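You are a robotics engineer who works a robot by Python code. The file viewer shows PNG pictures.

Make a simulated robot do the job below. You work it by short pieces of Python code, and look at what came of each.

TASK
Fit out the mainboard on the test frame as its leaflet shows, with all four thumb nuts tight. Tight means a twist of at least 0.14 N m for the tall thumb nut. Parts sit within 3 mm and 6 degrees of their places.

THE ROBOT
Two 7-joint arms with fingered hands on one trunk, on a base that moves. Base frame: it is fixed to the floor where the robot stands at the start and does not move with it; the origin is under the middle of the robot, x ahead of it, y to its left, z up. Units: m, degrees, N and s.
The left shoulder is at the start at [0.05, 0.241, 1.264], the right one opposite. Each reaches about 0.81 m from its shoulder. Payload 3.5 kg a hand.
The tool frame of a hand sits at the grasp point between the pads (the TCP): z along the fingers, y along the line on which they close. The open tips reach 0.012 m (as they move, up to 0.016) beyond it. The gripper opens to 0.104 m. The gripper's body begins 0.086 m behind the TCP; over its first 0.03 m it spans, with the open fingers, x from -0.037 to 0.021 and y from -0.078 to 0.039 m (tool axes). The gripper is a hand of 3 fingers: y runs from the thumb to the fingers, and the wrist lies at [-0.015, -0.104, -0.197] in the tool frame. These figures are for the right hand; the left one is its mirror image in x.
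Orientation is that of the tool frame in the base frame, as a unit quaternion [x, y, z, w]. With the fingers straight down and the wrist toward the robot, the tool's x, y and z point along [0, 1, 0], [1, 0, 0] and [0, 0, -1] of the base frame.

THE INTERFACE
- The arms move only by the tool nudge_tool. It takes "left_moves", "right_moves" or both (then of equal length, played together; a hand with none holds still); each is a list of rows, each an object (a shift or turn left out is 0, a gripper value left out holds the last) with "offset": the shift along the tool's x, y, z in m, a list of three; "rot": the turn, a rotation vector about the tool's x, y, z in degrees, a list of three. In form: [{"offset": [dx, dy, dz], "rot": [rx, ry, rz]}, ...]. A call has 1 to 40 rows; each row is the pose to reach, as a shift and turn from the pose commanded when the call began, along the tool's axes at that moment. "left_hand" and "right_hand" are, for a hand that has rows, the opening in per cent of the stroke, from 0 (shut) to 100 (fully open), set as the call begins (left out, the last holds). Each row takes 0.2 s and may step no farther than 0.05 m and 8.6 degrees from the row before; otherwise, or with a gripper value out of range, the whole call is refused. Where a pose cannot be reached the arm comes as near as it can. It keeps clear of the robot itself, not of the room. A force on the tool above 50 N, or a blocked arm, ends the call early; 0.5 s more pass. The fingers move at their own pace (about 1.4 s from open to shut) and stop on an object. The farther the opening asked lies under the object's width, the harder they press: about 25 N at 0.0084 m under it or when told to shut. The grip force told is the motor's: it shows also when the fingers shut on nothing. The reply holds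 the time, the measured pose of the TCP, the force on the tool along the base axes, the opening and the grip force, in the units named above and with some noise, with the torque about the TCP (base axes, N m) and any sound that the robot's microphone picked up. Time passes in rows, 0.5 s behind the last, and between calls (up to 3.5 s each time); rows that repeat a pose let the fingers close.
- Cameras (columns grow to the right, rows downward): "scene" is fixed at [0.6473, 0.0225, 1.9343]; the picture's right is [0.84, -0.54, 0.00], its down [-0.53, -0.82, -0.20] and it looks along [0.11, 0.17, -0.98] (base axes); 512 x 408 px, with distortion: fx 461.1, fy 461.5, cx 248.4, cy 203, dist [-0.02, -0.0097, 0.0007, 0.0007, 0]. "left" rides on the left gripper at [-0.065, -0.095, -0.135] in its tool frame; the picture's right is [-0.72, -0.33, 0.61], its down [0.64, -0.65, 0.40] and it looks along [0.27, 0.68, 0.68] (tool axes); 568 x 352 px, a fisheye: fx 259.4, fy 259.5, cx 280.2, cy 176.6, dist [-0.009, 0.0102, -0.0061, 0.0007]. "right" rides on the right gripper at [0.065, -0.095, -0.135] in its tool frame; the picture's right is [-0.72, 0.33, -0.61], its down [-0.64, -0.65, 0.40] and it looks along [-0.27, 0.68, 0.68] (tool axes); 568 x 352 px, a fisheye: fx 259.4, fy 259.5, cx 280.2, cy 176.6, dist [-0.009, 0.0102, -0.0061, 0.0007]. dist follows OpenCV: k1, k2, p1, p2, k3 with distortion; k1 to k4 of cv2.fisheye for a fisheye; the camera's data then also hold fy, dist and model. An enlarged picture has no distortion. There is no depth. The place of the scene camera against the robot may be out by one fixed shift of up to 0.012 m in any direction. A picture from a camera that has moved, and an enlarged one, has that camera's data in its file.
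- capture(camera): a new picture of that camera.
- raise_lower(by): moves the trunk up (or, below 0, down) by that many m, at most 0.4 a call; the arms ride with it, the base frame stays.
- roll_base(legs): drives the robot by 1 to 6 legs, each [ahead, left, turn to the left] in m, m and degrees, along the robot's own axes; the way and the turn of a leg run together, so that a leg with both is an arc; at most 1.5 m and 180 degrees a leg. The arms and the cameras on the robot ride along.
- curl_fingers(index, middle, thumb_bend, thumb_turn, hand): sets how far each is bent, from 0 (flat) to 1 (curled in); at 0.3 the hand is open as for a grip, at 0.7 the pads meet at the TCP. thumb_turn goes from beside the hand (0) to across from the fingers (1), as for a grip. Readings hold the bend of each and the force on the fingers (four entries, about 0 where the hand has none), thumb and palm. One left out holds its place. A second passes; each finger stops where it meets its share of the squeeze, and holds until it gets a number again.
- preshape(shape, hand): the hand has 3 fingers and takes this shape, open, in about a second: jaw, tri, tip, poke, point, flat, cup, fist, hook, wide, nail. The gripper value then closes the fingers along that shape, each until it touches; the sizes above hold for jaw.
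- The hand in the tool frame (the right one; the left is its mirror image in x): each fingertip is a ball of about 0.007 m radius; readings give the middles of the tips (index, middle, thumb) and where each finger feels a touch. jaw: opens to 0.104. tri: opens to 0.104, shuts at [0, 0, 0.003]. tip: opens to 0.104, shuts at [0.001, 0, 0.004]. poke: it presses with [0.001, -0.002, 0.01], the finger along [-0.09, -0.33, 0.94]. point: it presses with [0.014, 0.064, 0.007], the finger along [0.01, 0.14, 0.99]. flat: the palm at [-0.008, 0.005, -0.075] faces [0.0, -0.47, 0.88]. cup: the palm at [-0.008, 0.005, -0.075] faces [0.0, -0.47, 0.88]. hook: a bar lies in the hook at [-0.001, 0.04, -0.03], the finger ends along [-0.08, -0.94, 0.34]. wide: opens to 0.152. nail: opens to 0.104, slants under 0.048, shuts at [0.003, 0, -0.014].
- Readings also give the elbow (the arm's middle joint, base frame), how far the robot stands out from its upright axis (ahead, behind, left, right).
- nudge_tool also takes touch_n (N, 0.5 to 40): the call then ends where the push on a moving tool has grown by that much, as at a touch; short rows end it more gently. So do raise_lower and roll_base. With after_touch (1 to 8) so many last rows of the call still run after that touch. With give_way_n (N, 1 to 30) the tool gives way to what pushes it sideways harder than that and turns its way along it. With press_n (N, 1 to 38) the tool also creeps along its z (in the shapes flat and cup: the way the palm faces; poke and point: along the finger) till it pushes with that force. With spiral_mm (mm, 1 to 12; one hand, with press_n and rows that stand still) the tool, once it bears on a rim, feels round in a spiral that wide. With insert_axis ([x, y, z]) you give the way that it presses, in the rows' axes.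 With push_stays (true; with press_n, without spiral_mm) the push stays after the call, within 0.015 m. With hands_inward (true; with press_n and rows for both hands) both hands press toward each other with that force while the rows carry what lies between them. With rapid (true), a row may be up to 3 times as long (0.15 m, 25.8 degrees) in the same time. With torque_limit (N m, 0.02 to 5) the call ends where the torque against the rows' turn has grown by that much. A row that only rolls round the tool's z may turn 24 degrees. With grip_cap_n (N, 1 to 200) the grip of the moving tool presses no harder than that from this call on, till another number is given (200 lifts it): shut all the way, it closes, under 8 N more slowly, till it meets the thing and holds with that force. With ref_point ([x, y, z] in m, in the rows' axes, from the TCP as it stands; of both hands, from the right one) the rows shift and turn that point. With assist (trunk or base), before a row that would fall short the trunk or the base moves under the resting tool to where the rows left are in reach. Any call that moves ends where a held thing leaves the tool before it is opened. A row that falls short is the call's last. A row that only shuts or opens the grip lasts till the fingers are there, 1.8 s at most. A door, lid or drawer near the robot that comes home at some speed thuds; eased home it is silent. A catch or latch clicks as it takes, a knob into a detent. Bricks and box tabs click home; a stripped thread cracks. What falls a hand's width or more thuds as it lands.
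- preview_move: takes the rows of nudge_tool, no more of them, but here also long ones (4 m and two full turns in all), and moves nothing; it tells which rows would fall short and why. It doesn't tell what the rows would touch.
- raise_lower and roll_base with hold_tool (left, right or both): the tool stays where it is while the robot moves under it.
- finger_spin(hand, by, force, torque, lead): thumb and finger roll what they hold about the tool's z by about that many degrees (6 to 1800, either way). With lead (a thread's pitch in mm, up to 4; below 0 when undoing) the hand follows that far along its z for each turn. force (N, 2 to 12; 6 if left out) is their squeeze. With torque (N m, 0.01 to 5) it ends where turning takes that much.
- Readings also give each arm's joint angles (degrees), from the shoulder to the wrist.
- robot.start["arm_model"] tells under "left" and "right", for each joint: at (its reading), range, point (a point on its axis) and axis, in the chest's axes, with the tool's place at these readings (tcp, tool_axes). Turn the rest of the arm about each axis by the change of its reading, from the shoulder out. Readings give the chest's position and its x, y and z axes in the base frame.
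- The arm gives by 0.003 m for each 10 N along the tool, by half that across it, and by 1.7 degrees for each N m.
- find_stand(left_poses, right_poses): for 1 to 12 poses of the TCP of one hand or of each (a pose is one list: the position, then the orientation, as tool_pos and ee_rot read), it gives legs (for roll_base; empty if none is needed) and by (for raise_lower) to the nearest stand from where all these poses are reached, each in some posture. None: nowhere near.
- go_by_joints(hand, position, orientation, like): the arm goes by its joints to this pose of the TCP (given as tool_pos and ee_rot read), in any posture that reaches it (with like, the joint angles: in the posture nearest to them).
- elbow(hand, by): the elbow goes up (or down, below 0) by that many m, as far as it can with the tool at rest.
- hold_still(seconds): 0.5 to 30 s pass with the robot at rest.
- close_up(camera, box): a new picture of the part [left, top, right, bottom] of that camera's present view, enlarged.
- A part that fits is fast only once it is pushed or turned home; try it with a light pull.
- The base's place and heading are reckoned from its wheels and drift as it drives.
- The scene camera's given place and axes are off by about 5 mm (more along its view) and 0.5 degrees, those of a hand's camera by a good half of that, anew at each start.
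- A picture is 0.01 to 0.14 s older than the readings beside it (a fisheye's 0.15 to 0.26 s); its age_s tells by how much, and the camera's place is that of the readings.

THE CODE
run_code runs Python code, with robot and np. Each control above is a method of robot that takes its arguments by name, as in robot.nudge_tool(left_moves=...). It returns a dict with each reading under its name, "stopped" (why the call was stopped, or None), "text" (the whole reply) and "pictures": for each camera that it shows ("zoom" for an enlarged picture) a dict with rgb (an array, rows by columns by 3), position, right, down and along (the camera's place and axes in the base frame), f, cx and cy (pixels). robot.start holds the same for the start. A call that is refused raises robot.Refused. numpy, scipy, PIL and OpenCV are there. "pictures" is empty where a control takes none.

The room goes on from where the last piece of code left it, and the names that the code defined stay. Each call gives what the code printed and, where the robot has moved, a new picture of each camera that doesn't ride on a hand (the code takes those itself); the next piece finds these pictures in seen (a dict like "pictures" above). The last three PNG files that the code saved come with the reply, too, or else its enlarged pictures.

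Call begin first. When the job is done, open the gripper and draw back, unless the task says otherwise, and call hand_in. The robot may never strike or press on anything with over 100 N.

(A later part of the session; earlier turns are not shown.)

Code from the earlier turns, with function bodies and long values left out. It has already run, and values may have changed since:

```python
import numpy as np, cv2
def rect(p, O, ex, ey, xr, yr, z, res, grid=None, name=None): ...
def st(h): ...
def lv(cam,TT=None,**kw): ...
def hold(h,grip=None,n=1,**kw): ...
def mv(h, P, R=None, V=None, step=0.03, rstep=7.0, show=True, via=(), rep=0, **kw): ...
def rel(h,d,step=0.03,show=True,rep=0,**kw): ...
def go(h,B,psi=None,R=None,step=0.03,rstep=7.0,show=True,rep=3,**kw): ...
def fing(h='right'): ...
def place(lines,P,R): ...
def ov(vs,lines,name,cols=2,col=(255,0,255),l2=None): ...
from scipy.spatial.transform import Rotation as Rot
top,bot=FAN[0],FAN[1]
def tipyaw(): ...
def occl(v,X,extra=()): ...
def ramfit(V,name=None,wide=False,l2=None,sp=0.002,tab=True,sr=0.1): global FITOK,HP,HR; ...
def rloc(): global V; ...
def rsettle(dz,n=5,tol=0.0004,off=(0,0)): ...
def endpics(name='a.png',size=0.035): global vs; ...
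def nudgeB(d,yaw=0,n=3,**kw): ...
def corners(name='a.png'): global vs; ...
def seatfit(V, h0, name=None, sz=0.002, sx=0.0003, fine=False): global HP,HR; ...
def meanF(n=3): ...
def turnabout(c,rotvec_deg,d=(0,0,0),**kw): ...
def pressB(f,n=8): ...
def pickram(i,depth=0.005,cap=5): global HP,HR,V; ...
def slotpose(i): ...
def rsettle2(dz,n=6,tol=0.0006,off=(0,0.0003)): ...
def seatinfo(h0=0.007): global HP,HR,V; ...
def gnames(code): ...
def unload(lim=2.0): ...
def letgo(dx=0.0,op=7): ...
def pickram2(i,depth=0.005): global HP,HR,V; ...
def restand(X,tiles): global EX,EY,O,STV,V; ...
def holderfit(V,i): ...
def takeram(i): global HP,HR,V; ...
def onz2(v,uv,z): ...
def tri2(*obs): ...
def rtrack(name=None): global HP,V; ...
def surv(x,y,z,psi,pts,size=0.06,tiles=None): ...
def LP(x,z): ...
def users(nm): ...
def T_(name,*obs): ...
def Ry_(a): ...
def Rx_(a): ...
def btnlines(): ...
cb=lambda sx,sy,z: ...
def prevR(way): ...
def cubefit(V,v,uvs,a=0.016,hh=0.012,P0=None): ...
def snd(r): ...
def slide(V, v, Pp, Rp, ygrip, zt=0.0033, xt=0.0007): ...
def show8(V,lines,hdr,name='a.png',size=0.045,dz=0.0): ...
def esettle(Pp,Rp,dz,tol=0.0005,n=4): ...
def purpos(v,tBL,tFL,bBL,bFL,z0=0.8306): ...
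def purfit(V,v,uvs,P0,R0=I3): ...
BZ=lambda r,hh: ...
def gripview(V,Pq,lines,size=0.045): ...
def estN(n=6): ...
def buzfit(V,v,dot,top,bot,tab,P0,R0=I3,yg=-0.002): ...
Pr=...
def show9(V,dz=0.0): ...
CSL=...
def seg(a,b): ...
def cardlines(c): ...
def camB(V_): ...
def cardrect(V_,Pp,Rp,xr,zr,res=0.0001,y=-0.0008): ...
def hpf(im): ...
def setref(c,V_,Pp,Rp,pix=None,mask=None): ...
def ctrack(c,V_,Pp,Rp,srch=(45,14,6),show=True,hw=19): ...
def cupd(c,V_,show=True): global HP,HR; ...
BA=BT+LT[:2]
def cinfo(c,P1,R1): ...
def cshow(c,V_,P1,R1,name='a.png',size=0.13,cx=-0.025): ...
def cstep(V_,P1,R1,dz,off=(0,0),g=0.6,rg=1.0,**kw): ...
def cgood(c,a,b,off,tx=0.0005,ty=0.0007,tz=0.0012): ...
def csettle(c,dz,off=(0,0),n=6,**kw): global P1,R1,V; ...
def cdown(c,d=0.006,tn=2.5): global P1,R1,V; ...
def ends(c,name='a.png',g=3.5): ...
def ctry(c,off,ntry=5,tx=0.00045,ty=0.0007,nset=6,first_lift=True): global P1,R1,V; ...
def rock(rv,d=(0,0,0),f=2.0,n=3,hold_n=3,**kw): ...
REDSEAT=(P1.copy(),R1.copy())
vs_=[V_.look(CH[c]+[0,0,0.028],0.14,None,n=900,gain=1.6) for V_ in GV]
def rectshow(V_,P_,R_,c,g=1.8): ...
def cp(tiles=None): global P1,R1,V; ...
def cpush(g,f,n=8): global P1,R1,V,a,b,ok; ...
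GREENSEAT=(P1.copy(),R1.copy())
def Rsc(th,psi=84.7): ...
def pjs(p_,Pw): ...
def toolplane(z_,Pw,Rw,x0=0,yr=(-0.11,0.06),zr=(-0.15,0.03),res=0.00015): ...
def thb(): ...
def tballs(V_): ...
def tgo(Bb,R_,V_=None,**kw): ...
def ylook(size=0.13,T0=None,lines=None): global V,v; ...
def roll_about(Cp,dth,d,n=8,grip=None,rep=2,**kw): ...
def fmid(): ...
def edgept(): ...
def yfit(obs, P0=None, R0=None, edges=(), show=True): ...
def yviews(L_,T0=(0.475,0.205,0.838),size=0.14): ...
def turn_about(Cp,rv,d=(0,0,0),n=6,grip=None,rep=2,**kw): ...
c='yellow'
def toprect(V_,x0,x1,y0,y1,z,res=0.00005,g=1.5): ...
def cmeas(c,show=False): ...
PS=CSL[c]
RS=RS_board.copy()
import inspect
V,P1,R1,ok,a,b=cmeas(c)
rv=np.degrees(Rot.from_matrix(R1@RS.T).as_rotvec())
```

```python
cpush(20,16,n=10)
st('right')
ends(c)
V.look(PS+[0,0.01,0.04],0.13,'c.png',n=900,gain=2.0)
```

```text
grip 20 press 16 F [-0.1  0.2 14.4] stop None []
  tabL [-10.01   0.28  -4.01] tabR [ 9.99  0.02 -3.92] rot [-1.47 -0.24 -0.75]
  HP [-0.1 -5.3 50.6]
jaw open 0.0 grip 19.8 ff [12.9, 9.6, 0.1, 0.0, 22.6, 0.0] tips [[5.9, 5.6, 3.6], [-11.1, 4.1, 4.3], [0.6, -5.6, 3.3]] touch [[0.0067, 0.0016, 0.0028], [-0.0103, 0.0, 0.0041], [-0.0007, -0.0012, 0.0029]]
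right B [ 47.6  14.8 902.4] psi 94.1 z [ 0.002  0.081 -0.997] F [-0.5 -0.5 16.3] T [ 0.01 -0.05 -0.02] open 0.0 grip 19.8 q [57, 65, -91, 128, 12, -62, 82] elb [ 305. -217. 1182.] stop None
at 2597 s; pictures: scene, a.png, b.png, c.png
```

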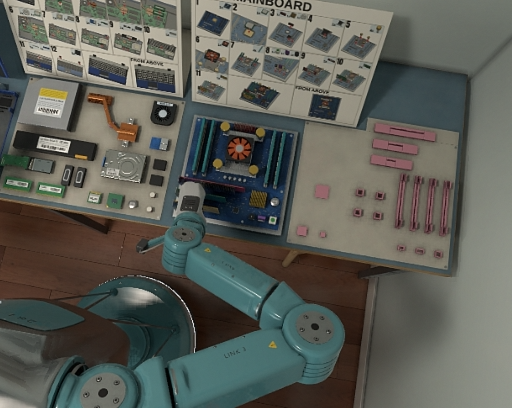

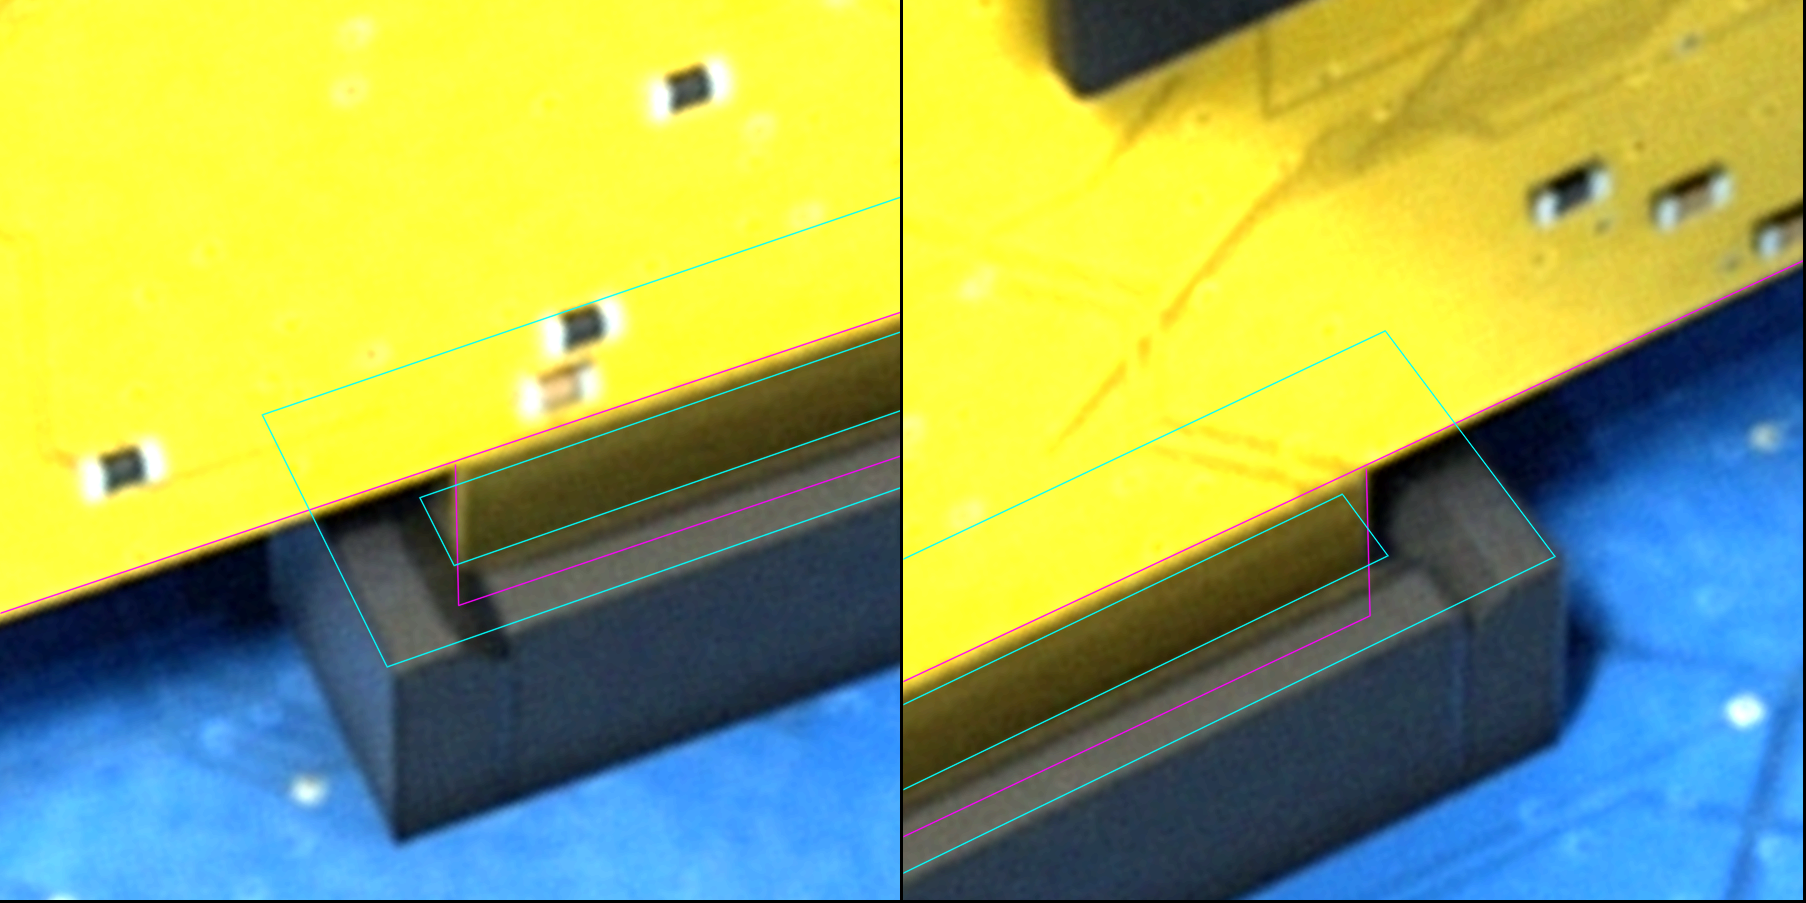

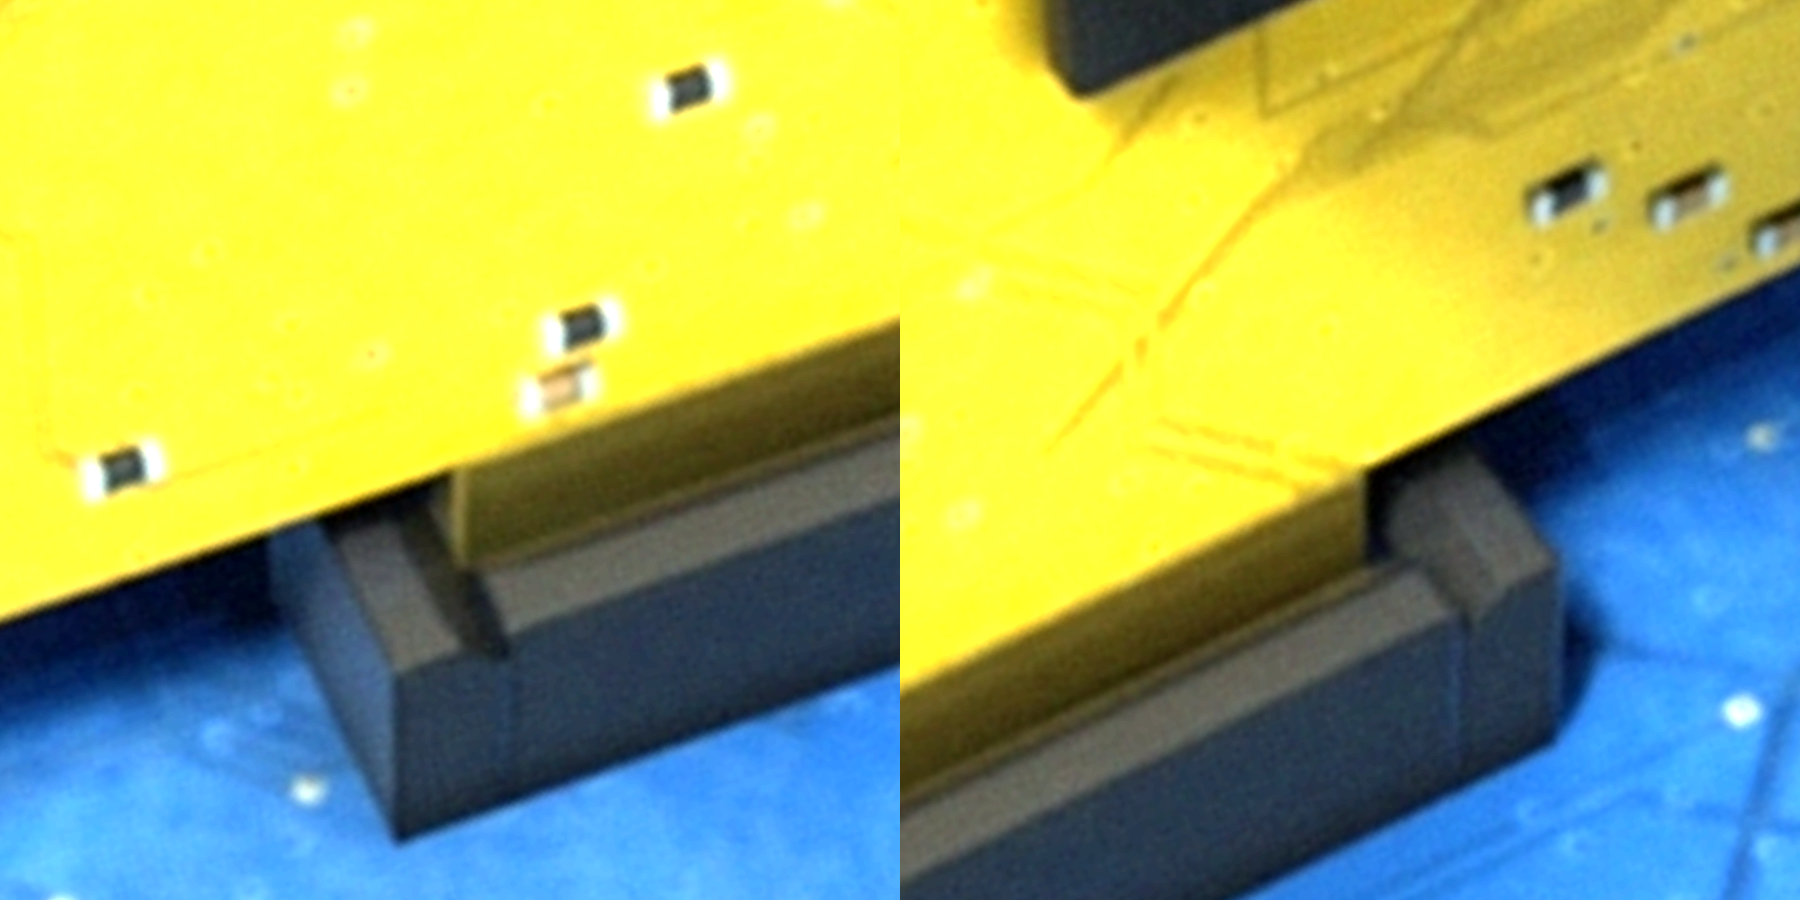

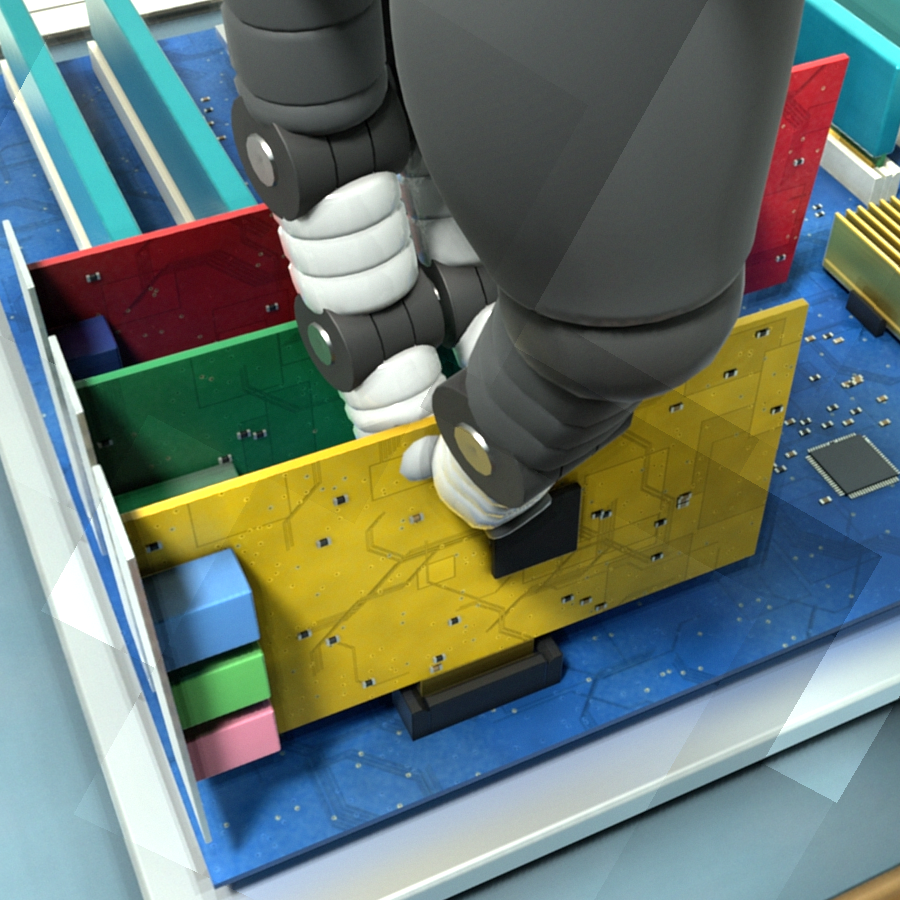

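```python
rock((0,0,0.4),(0,-0.0008,0),f=16,n=3,hold_n=2)
V,P1,R1,ok,a,b=cmeas(c); st('right')
cpush(24,20,n=10)
st('right')
ends(c)
```

```text
>> heard: snap
  tabL [-10.47   0.23  -5.48] tabR [ 9.53  0.11 -5.39] rot [-0.88 -0.22 -0.36]
right B [ 50.2  14.6 901.7] psi 94.4 z [-0.001  0.081 -0.997] F [-0.7  0.4 10.7] T [ 0.01 -0.06  0.  ] open 0.0 grip 19.6 q [56, 65, -91, 128, 11, -61, 82] elb [ 309. -219. 1184.] stop None
grip 24 press 20 F [ 2.4 -0.2 18.3] stop None []
  tabL [-10.43   0.11  -6.49] tabR [ 9.57 -0.08 -6.5 ] rot [-2.81  0.07 -0.54]
  HP [ 0.4 -5.8 49.4]
jaw open 0.0 grip 24.5 ff [15.4, 14.4, 0.0, 0.0, 28.5, 0.0] tips [[4.6, 6.4, 3.5], [-7.9, 4.7, 3.7], [0.1, -4.8, 2.0]] touch [[0.004, 0.0022, 0.0026], [-0.008, 0.0014, 0.0049], [0.0004, 0.0001, 0.0024]]
right B [ 49.3  15.7 898.1] psi 94.6 z [-0.001  0.087 -0.996] F [ 2.4  0.2 19.5] T [0.03 0.01 0.01] open 0.0 grip 24.5 q [56, 65, -91, 128, 11, -61, 82] elb [ 306. -217. 1187.] stop None
at 2600 s; pictures: scene, a.png, b.png
```

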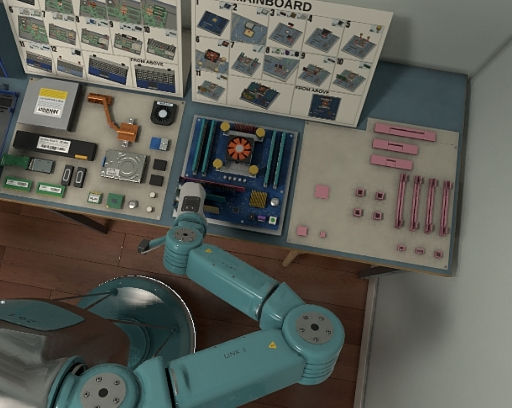

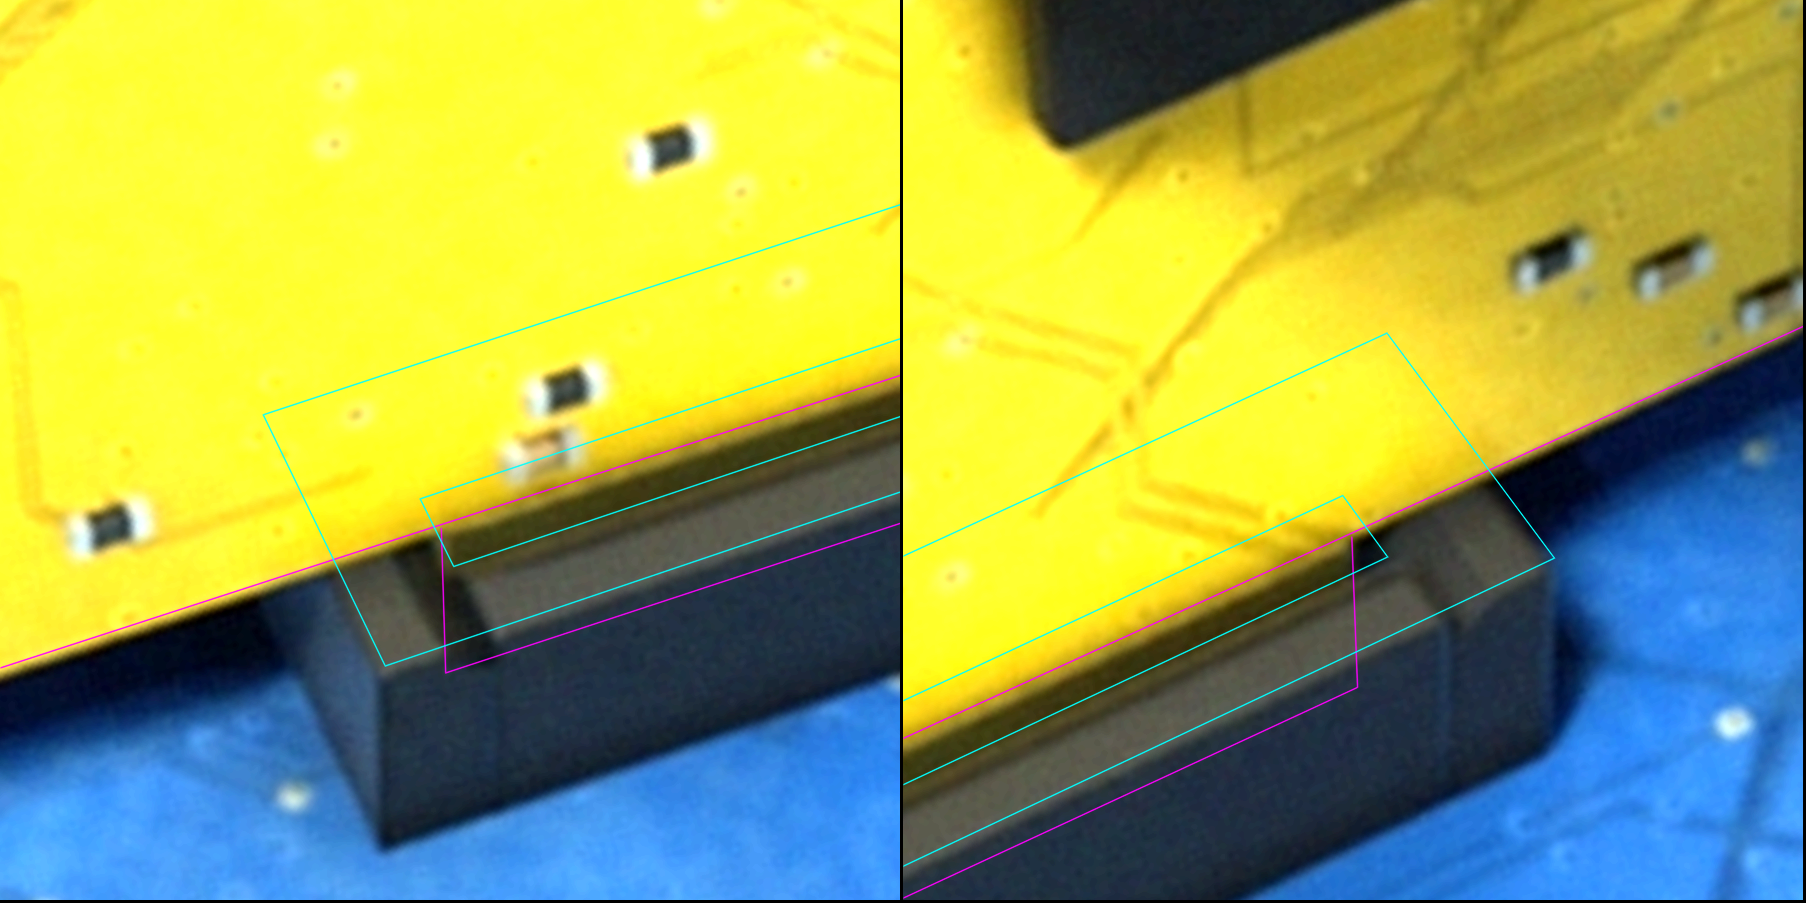

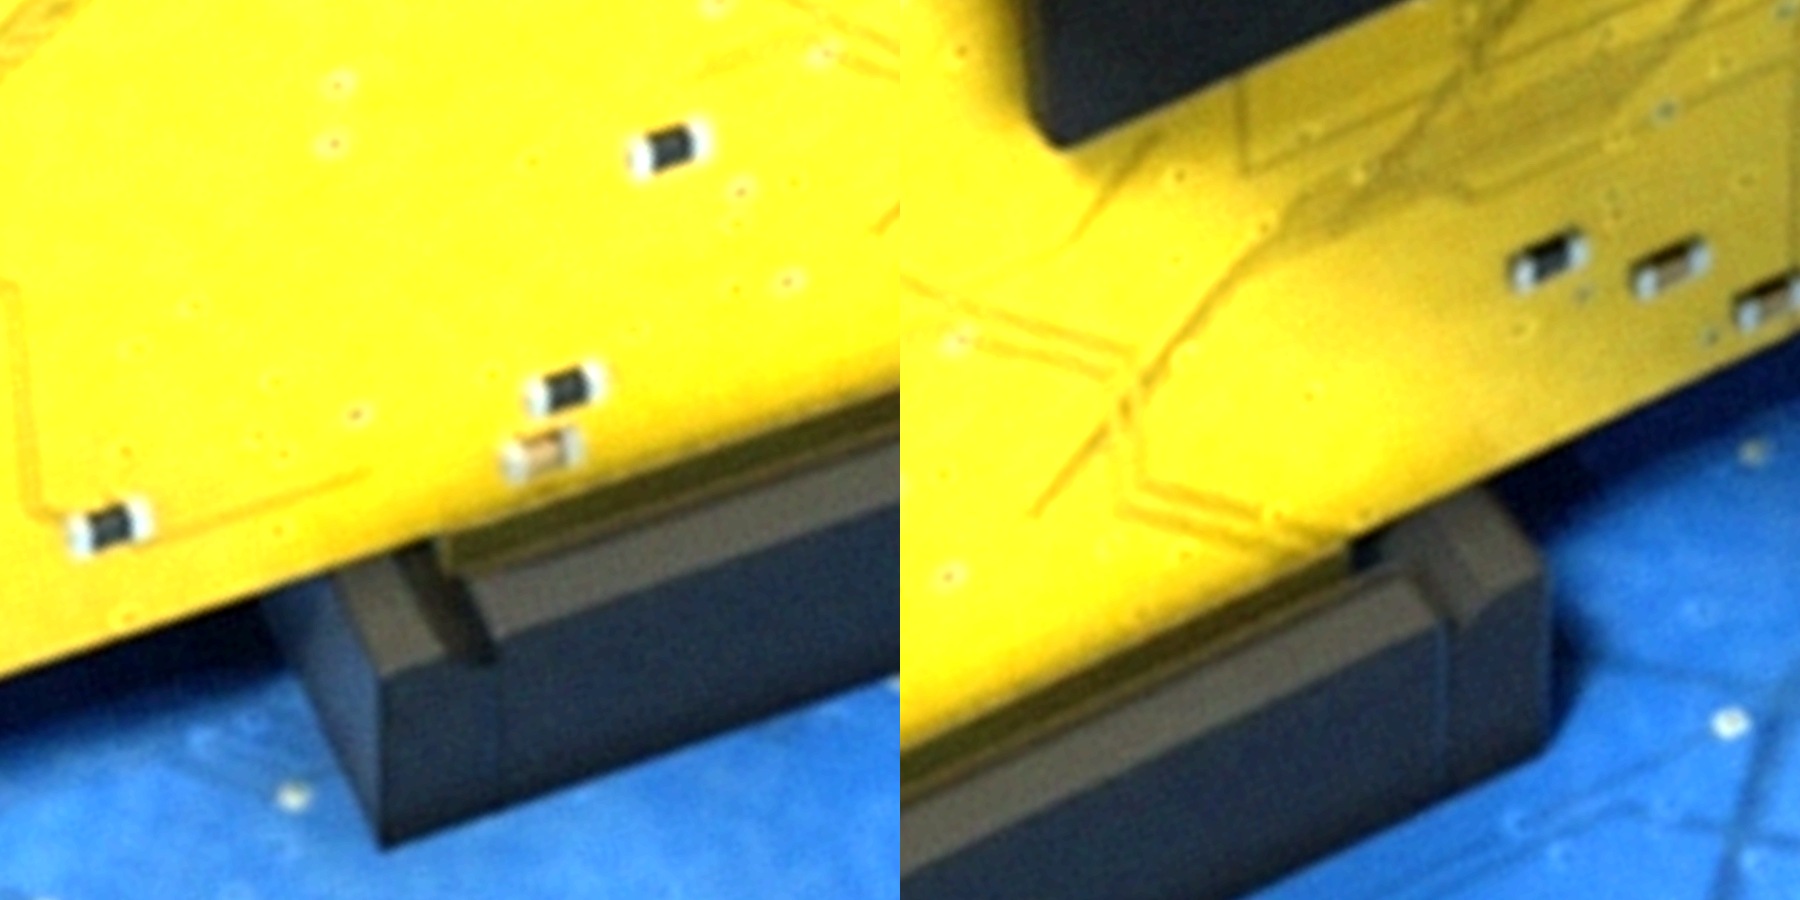

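```python
rock((0,0,0.2),(0.0004,-0.002,0),f=10,n=4,hold_n=3)
V,P1,R1,ok,a,b=cmeas(c); st('right'); fing()
```

```text
tabL [-10.54   0.21  -6.33] tabR [ 9.45 -0.07 -6.38] rot [ 0.27  0.14 -0.79]
right B [ 49.   13.1 900.1] psi 94.5 z [ 0.     0.083 -0.997] F [-0.6  0.9  9.9] T [0.05 0.03 0.06] open 0.0 grip 24.0 q [56, 65, -91, 128, 11, -61, 82] elb [ 309. -224. 1188.] stop None
jaw open 0.0 grip 24.0 ff [15.1, 14.0, 0.0, 0.0, 25.2, 0.1] tips [[4.6, 6.4, 3.5], [-7.9, 4.7, 3.7], [0.1, -4.8, 2.0]] touch [[0.0042, 0.0032, 0.003], [-0.0074, 0.0014, 0.0032], [0.0007, 0.0, 0.0021]]
at 2602 s; pictures: scene, 8712_zoom.png, 8713_zoom.png, 8714_zoom.png
```

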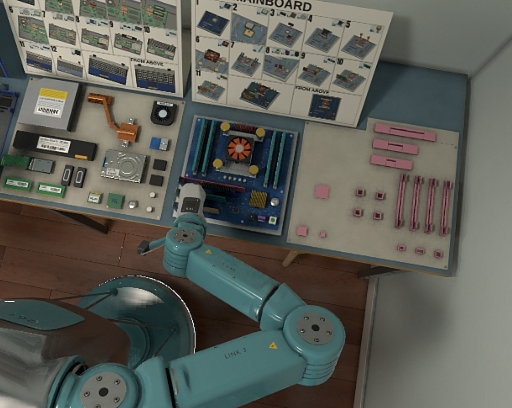

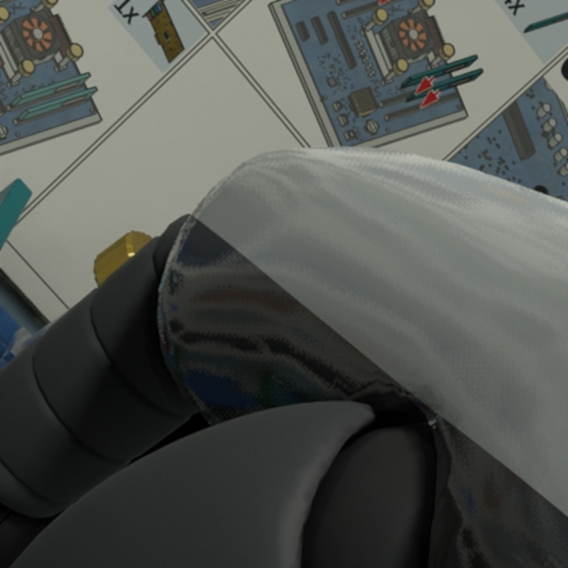

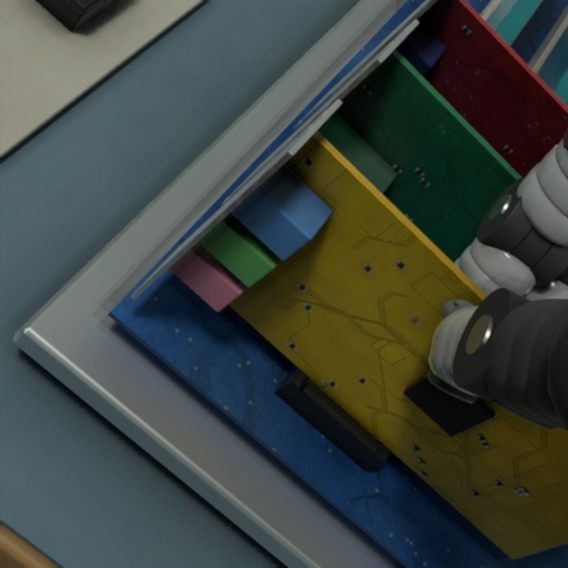

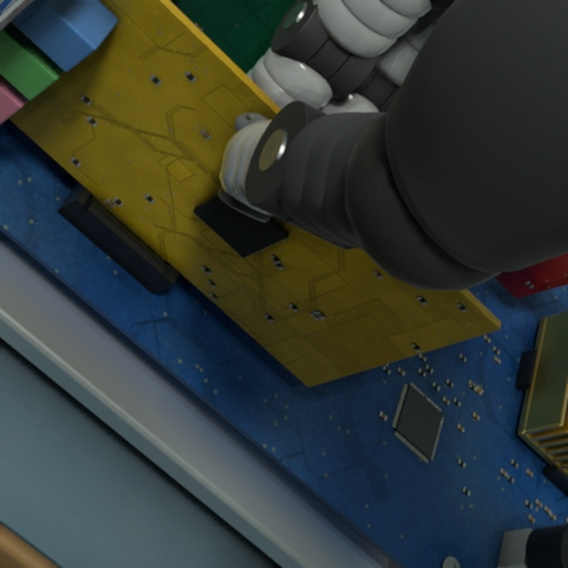

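```python
unload(4)
V,P1,R1,ok,a,b=cmeas(c)
hold('right',0,3,grip_cap_n=2)
V,P1,R1,ok,a,b=cmeas(c); st('right'); fing()
V.look(PS+[0,0.01,0.04],0.13,'a.png',n=900,gain=2.0)
```

```text
F [0.3 1.  9.4]
F [0.3 1.1 5.9]
F [-0.2  1.2  3.3]
  tabL [-10.47   0.26  -6.37] tabR [ 9.53 -0.08 -6.4 ] rot [ 0.88  0.08 -0.97]
  tabL [-10.45   0.54  -6.05] tabR [ 9.55  0.21 -6.1 ] rot [ 2.06  0.11 -0.93]
right B [ 48.4  12.  900.2] psi 94.5 z [-0.001  0.076 -0.997] F [-0.3  0.2  3.2] T [0.   0.01 0.01] open 0.0 grip 2.0 q [56, 66, -91, 129, 11, -61, 82] elb [ 309. -224. 1188.] stop None
jaw open 0.0 grip 2.0 ff [2.4, 2.8, 0.0, 0.1, 4.7, 0.0] tips [[5.6, 5.9, 3.7], [-11.3, 5.1, 3.9], [-0.6, -6.9, 3.1]] touch [[0.005, 0.0013, 0.0036], [-0.0103, -0.0017, 0.0039], [-0.0007, -0.0006, 0.0031]]
at 2606 s; pictures: scene, a.png
```

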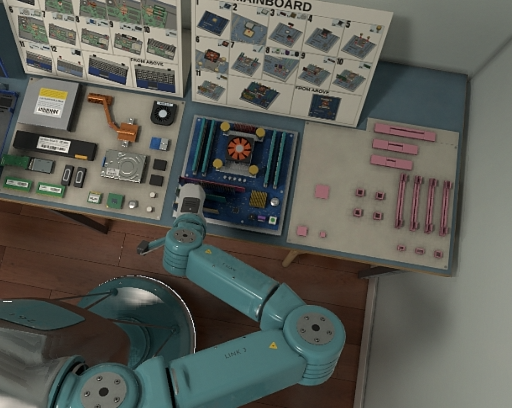

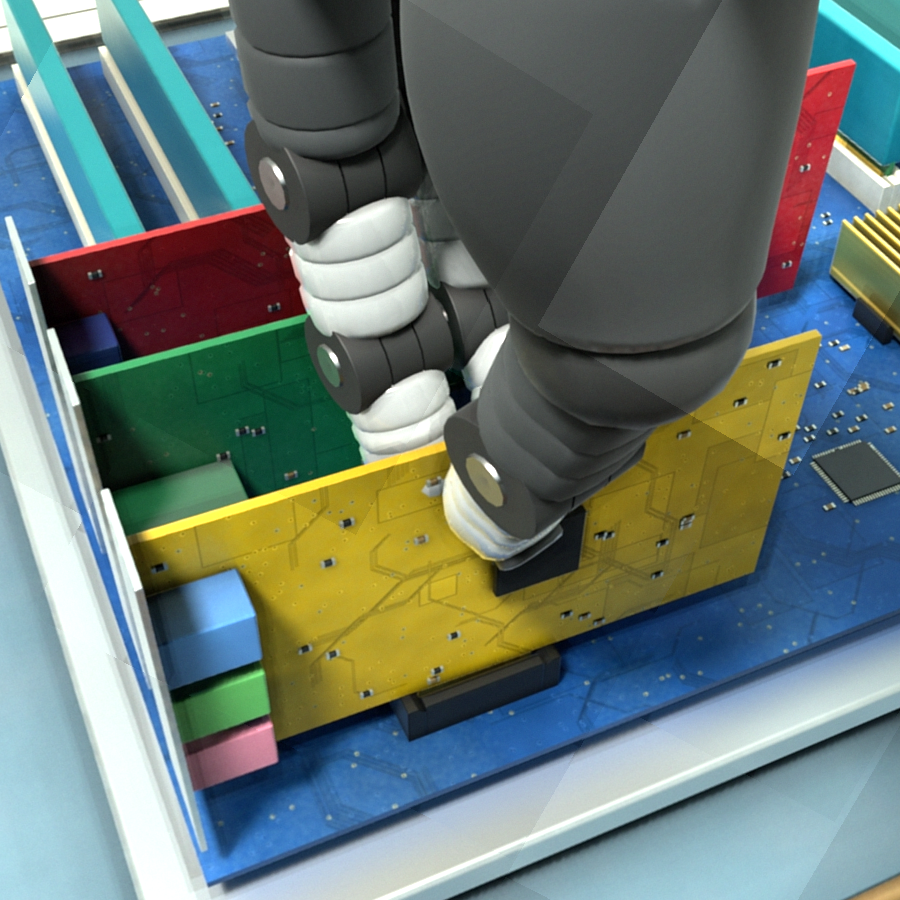

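```python
rock((0,0,0.3),(0,0.0016,0),f=2.5,n=3,hold_n=2)
V,P1,R1,ok,a,b=cmeas(c); st('right')
hold('right',5,5)
st('right'); fing()
V=lv('right',BA); V.look(PS+[0,0.01,0.04],0.13,'a.png',n=900,gain=2.0)
print(ctrack(c,V,P1,R1))
```

```text
tabL [-10.42   0.47  -6.48] tabR [ 9.57  0.14 -6.57] rot [ 2.15  0.22 -0.97]
right B [ 48.3  12.3 900.4] psi 95.1 z [-0.002  0.073 -0.997] F [-1.2  0.9  2.6] T [-0.01 -0.02 -0.01] open 0.0 grip 2.6 q [56, 66, -91, 129, 12, -61, 82] elb [ 309. -218. 1186.] stop None
right B [ 49.4  13.1 901. ] psi 94.9 z [ 0.002  0.073 -0.997] F [-0.2 -0.4 -0.3] T [-0.   -0.03  0.03] open 0.0048 grip 0.0 q [56, 66, -91, 128, 12, -61, 82] elb [ 309. -218. 1186.] stop None
jaw open 0.0048 grip 0.0 ff [0.0, 0.1, 0.0, 0.1, 0.0, 0.0] tips [[6.1, 9.2, 4.7], [-10.8, 10.1, 4.7], [0.0, -11.0, 4.1]] touch None
loc right [36, 122] rms 0.29 sd [0.25 0.08 0.26] tcp [ 50.13  13.28 899.58] vs read [ 1.1  0.4 -1.2] rot [ 0.04 -0.01 -0.1 ]
track n 23 med 0.03 max 0.41 shift [ 0.14 -0.04  0.14] rot [ 0.02 -0.17  0.02] True
(array([0.0497, 0.0142, 0.8496]), array([[ 0.9997,  0.0231,  0.0005],
       [-0.023 ,  0.999 , -0.0379],
       [-0.0014,  0.0379,  0.9993]]), np.True_)
at 2609 s; pictures: scene, a.png
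```

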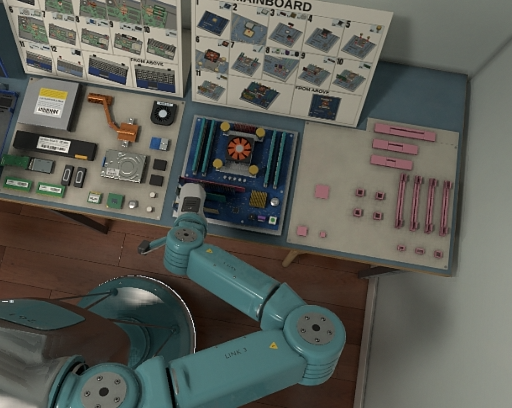

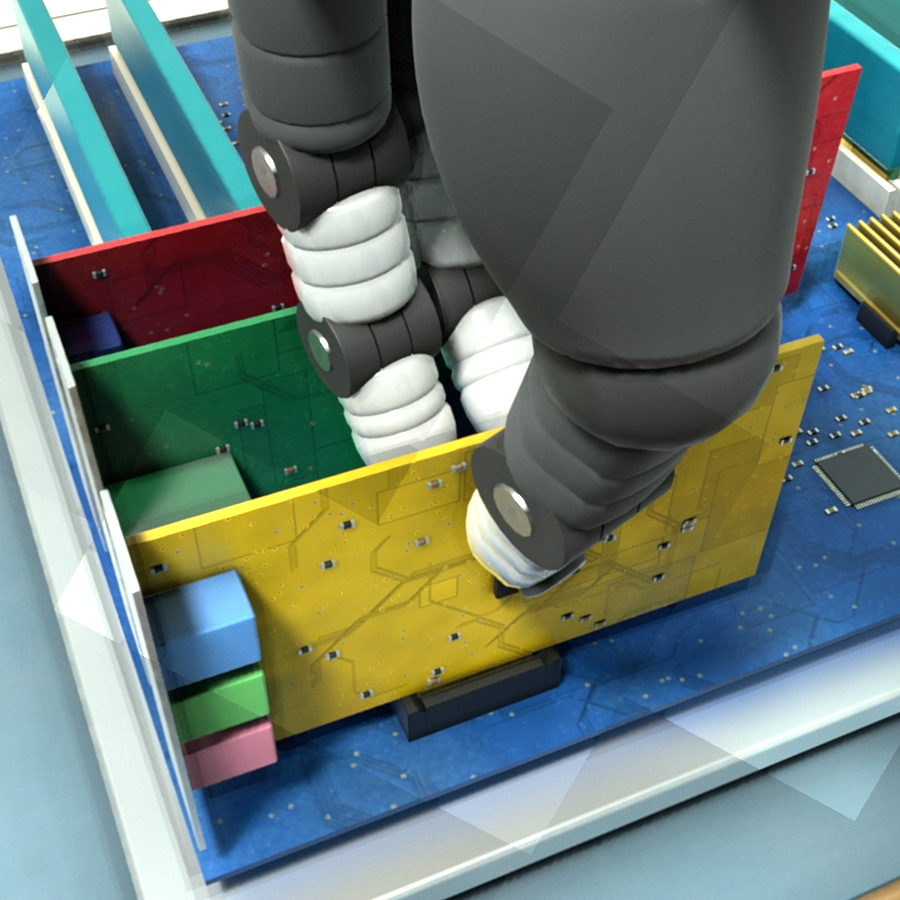

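```python
r=rel('right',(0,-0.0005,0.025),step=0.003,rep=2,touch_n=3,show=False); print(r['stopped']); st('right'); fing()
YSEAT=(P1.copy(),R1.copy())
V=lv('right',BA); V.look(PS+[0,0.02,0.03],0.16,'a.png',n=1000,gain=2.0)
Pq,Rq,okq=ctrack('yellow',V,*YSEAT); cinfo('yellow',Pq,Rq)
print(type(GREENSEAT),type(REDSEAT),CSL)
```

```text
None
right B [ 50.5  13.1 925.3] psi 94.9 z [ 0.002  0.073 -0.997] F [-0.  -0.1 -1. ] T [-0.02 -0.03  0.03] open 0.0037 grip 0.0 q [58, 68, -89, 132, 16, -63, 79] elb [ 316. -226. 1195.] stop None
jaw open 0.0037 grip 0.0 ff [0.0, 0.0, 0.1, 0.0, 0.1, 0.0] tips [[6.1, 9.2, 4.7], [-10.9, 9.2, 4.2], [0.5, -9.8, 3.3]] touch None
loc right [41, 110] rms 0.29 sd [0.33 0.11 0.28] tcp [ 50.8   12.87 925.17] vs read [ 0.5  0.4 -1.1] rot [-0.02 -0.06 -0.03]
track n 26 med 0.035 max 0.1 shift [-0.15 -0.04  0.03] rot [-0.03 -0.15  0.02] True
  tabL [-10.56   0.43  -6.48] tabR [ 9.44  0.1  -6.51] rot [ 2.13  0.07 -0.94]
<class 'tuple'> <class 'tuple'> {'red': array([0.0824, 0.076 , 0.85  ]), 'green': array([0.0571, 0.0441, 0.85  ]), 'yellow': array([0.0499, 0.0142, 0.85  ])}
at 2612 s; pictures: scene, a.png
```

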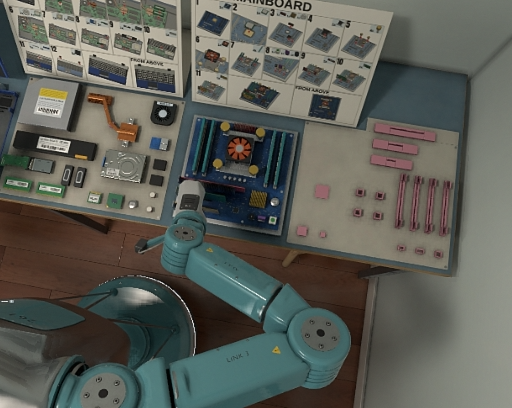

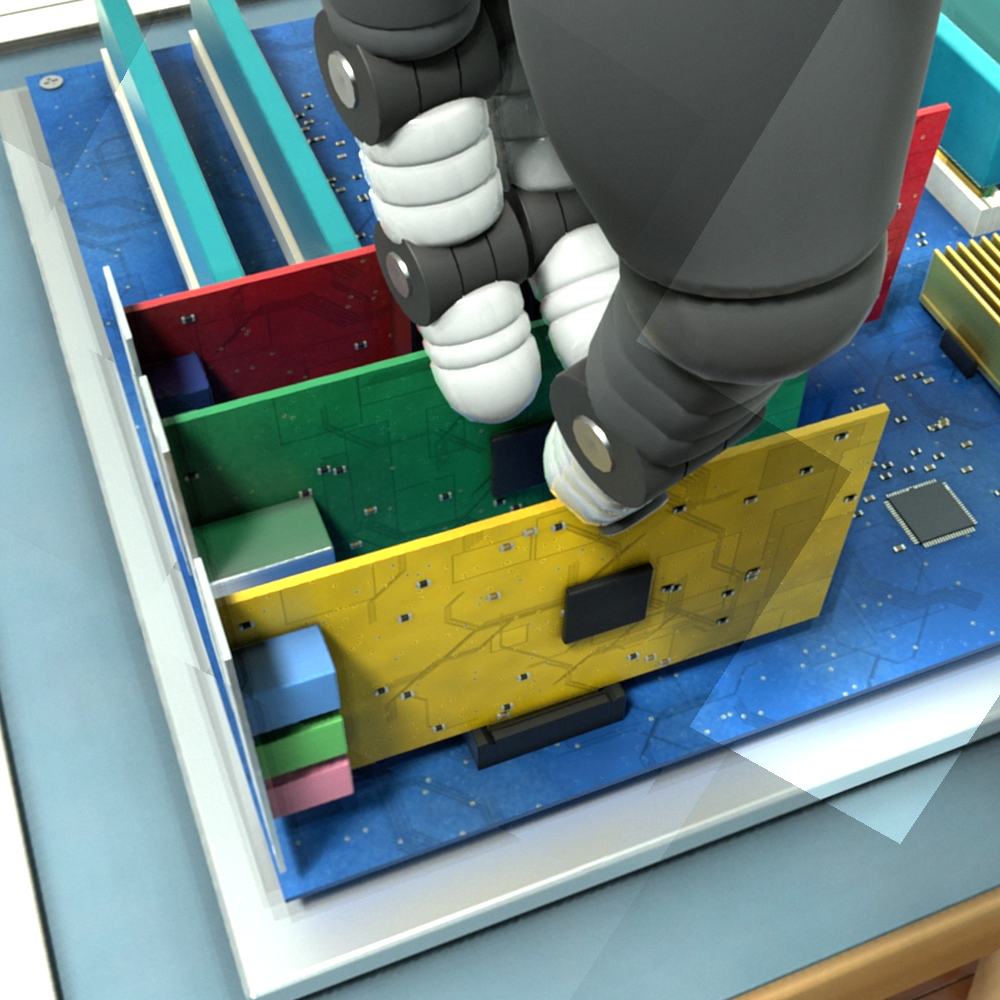

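```python
r=rel('right',(0,0,0.045),step=0.012,rep=2,show=False); print(r['stopped'])
hold('right',70,6)
r=rel('right',(0.0,0.04,0.0),step=0.015,rep=3,show=False); print(r['stopped']); st('right')
V=lv('right',BA); V.look(np.array([0.07,0.045,0.88]),0.18,'a.png',n=1100,gain=2.0)
for cc,SE in (('yellow',YSEAT),('green',GREENSEAT),('red',REDSEAT)):
    PS=np.array(CSL[cc]); print(cc,'before'); cinfo(cc,SE[0],SE[1])
    try:
        Pq,Rq,okq=ctrack(cc,V,SE[0],SE[1]); cinfo(cc,Pq,Rq)
    except Exception as e: print('err',e)
PS=np.array(CSL['yellow'])
```

```text
None
None
right B [ 50.1  54.3 970.3] psi 94.9 z [ 0.001  0.071 -0.998] F [-0.2 -0.1 -0.5] T [0.01 0.01 0.03] open 0.0748 grip 0.3 q [65, 66, -83, 128, 29, -64, 71] elb [ 309. -204. 1209.] stop None
loc right [109, 91] rms 0.20 sd [0.24 0.12 0.21] tcp [ 50.19  53.79 969.5 ] vs read [-0.1 -0.1 -0.9] rot [-0.11 -0.07 -0.03]
yellow before
  tabL [-10.42   0.47  -6.48] tabR [ 9.57  0.14 -6.57] rot [ 2.15  0.22 -0.97]
track n 24 med 0.063 max 0.18 shift [-0.09 -0.27  0.07] rot [-0.05 -0.22  0.03] True
  tabL [-10.49   0.19  -6.45] tabR [ 9.51 -0.14 -6.46] rot [ 2.1   0.   -0.93]
green before
  tabL [-16.72   0.4   -6.15] tabR [17.28 -0.17 -6.21] rot [ 1.4   0.08 -0.97]
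track n 26 med 0.052 max 0.2 shift [-0.08  0.18  0.11] rot [-3.46 -0.03  0.28] True
  tabL [-16.8    0.14  -6.08] tabR [17.2  -0.26 -6.07] rot [-2.06  0.02 -0.69]
red before
  tabL [-41.66   0.5   -6.41] tabR [42.34  0.37 -6.43] rot [ 0.37  0.01 -0.09]
track n 21 med 0.033 max 0.15 shift [ 0.08  0.12 -0.5 ] rot [ 3.24 -0.1  -0.17] True
  tabL [-41.56   1.08  -6.96] tabR [42.44  0.7  -6.87] rot [ 3.61 -0.09 -0.26]
at 2616 s; pictures: scene, a.png
```

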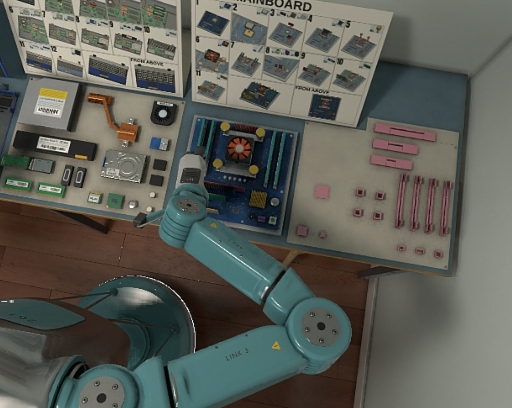

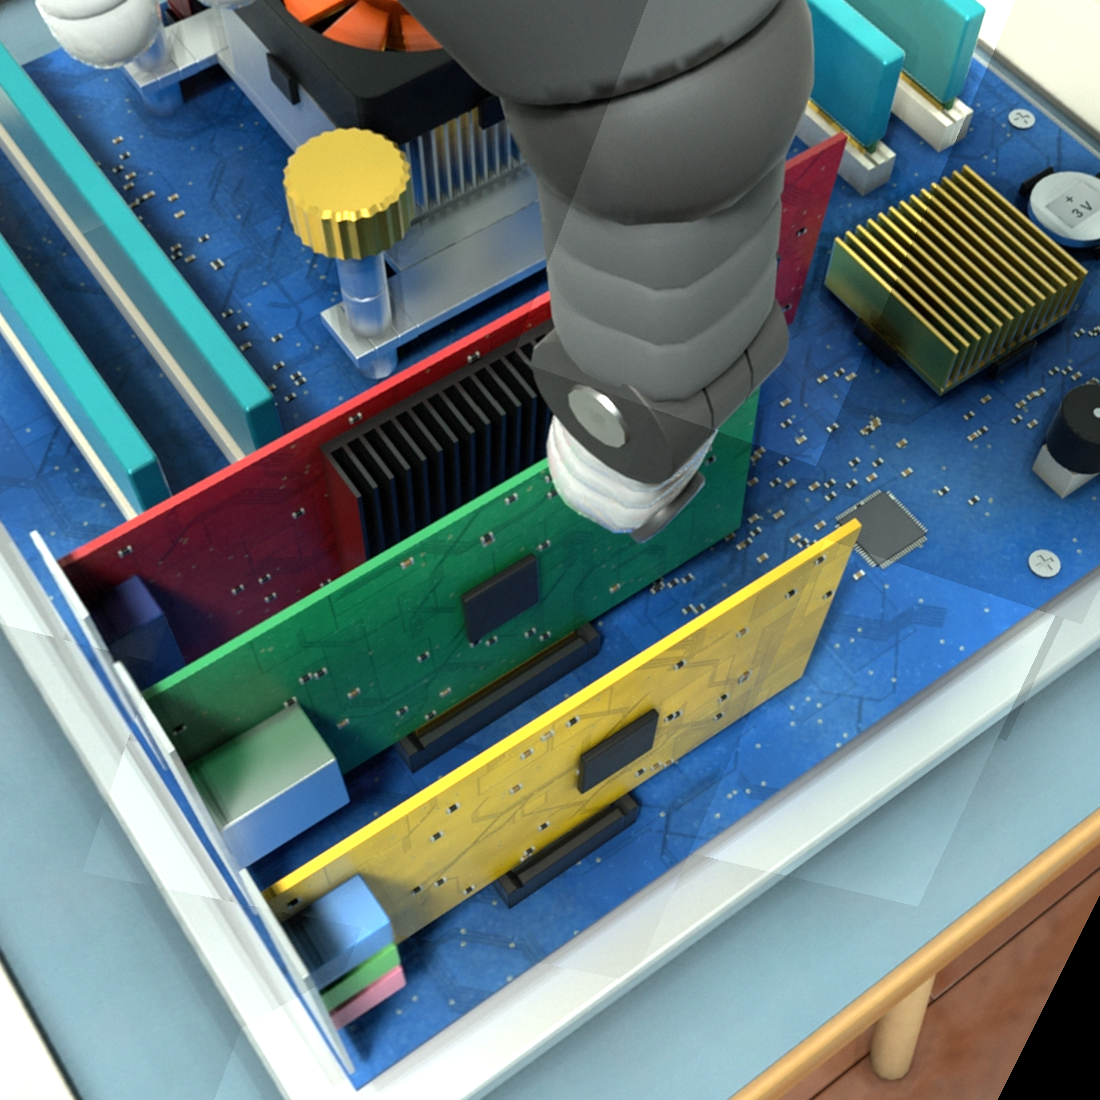

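```python
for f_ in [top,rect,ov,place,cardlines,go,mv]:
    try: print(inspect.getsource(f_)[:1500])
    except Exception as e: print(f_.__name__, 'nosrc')
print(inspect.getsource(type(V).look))
Pr,Rr,okq=ctrack('red',V,*REDSEAT)
vs_=[V.look(np.array([x_,0.075,0.904]),0.03,None,n=800,gain=2.2) for x_ in (0.02,0.15)]
ov(vs_,place(cardlines('red'),Pr,Rr),'a.png',cols=2,l2=place(cardlines('red'),np.array(CSL['red']),RS))
```

```text
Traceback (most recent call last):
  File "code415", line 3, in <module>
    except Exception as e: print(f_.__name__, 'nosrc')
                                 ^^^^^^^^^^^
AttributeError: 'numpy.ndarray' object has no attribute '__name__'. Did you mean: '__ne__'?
at 2616 s; pictures: none, as the robot has not moved
```

```python
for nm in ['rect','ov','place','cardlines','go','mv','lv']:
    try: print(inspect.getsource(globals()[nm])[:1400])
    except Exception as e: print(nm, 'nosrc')
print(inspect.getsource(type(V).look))
Pr,Rr,okq=ctrack('red',V,*REDSEAT)
vs_=[V.look(np.array([x_,0.075,0.904]),0.03,None,n=800,gain=2.2) for x_ in (0.02,0.15)]
ov(vs_,place(cardlines('red'),Pr,Rr),'a.png',cols=2,l2=place(cardlines('red'),np.array(CSL['red']),RS))
```

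```text
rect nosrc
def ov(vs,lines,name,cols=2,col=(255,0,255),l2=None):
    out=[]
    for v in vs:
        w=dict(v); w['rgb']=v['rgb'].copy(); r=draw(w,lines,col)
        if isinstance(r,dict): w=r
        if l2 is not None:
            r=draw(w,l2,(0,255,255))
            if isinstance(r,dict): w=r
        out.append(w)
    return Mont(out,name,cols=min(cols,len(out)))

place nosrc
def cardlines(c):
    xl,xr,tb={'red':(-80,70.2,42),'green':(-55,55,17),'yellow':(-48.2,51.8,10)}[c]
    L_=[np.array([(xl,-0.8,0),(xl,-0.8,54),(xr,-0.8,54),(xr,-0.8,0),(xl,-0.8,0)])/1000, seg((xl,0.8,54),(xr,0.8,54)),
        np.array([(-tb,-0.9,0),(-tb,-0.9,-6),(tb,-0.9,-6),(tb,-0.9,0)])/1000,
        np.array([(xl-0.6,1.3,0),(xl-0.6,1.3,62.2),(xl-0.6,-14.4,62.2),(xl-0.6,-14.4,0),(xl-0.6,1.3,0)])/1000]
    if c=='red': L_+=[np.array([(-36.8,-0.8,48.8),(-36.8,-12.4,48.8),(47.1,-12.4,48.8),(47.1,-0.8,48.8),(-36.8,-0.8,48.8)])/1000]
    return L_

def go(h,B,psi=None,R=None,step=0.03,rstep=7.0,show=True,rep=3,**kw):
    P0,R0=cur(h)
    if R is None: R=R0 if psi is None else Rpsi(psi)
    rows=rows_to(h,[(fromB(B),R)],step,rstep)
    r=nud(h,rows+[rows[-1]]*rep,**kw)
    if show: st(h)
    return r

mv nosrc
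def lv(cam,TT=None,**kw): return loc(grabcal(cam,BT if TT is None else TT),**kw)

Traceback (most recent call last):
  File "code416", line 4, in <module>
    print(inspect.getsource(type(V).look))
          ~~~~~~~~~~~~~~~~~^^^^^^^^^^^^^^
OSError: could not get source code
at 2616 s; pictures: none, as the robot has not moved
```

```python
Pr,Rr,okq=ctrack('red',V,*REDSEAT)
vs_=[V.look(np.array([x_,0.075,0.904]),0.03,None,n=800,gain=2.2) for x_ in (0.012,0.145)]
ov(vs_,place(cardlines('red'),Pr,Rr),'a.png',cols=2,l2=place(cardlines('red'),np.array(CSL['red']),RS))
print(camB(V))
```

```text
track n 21 med 0.033 max 0.15 shift [ 0.08  0.12 -0.5 ] rot [ 3.24 -0.1  -0.17] True
[-0.0053 -0.0593  1.0966]
at 2616 s; pictures: a.png
```

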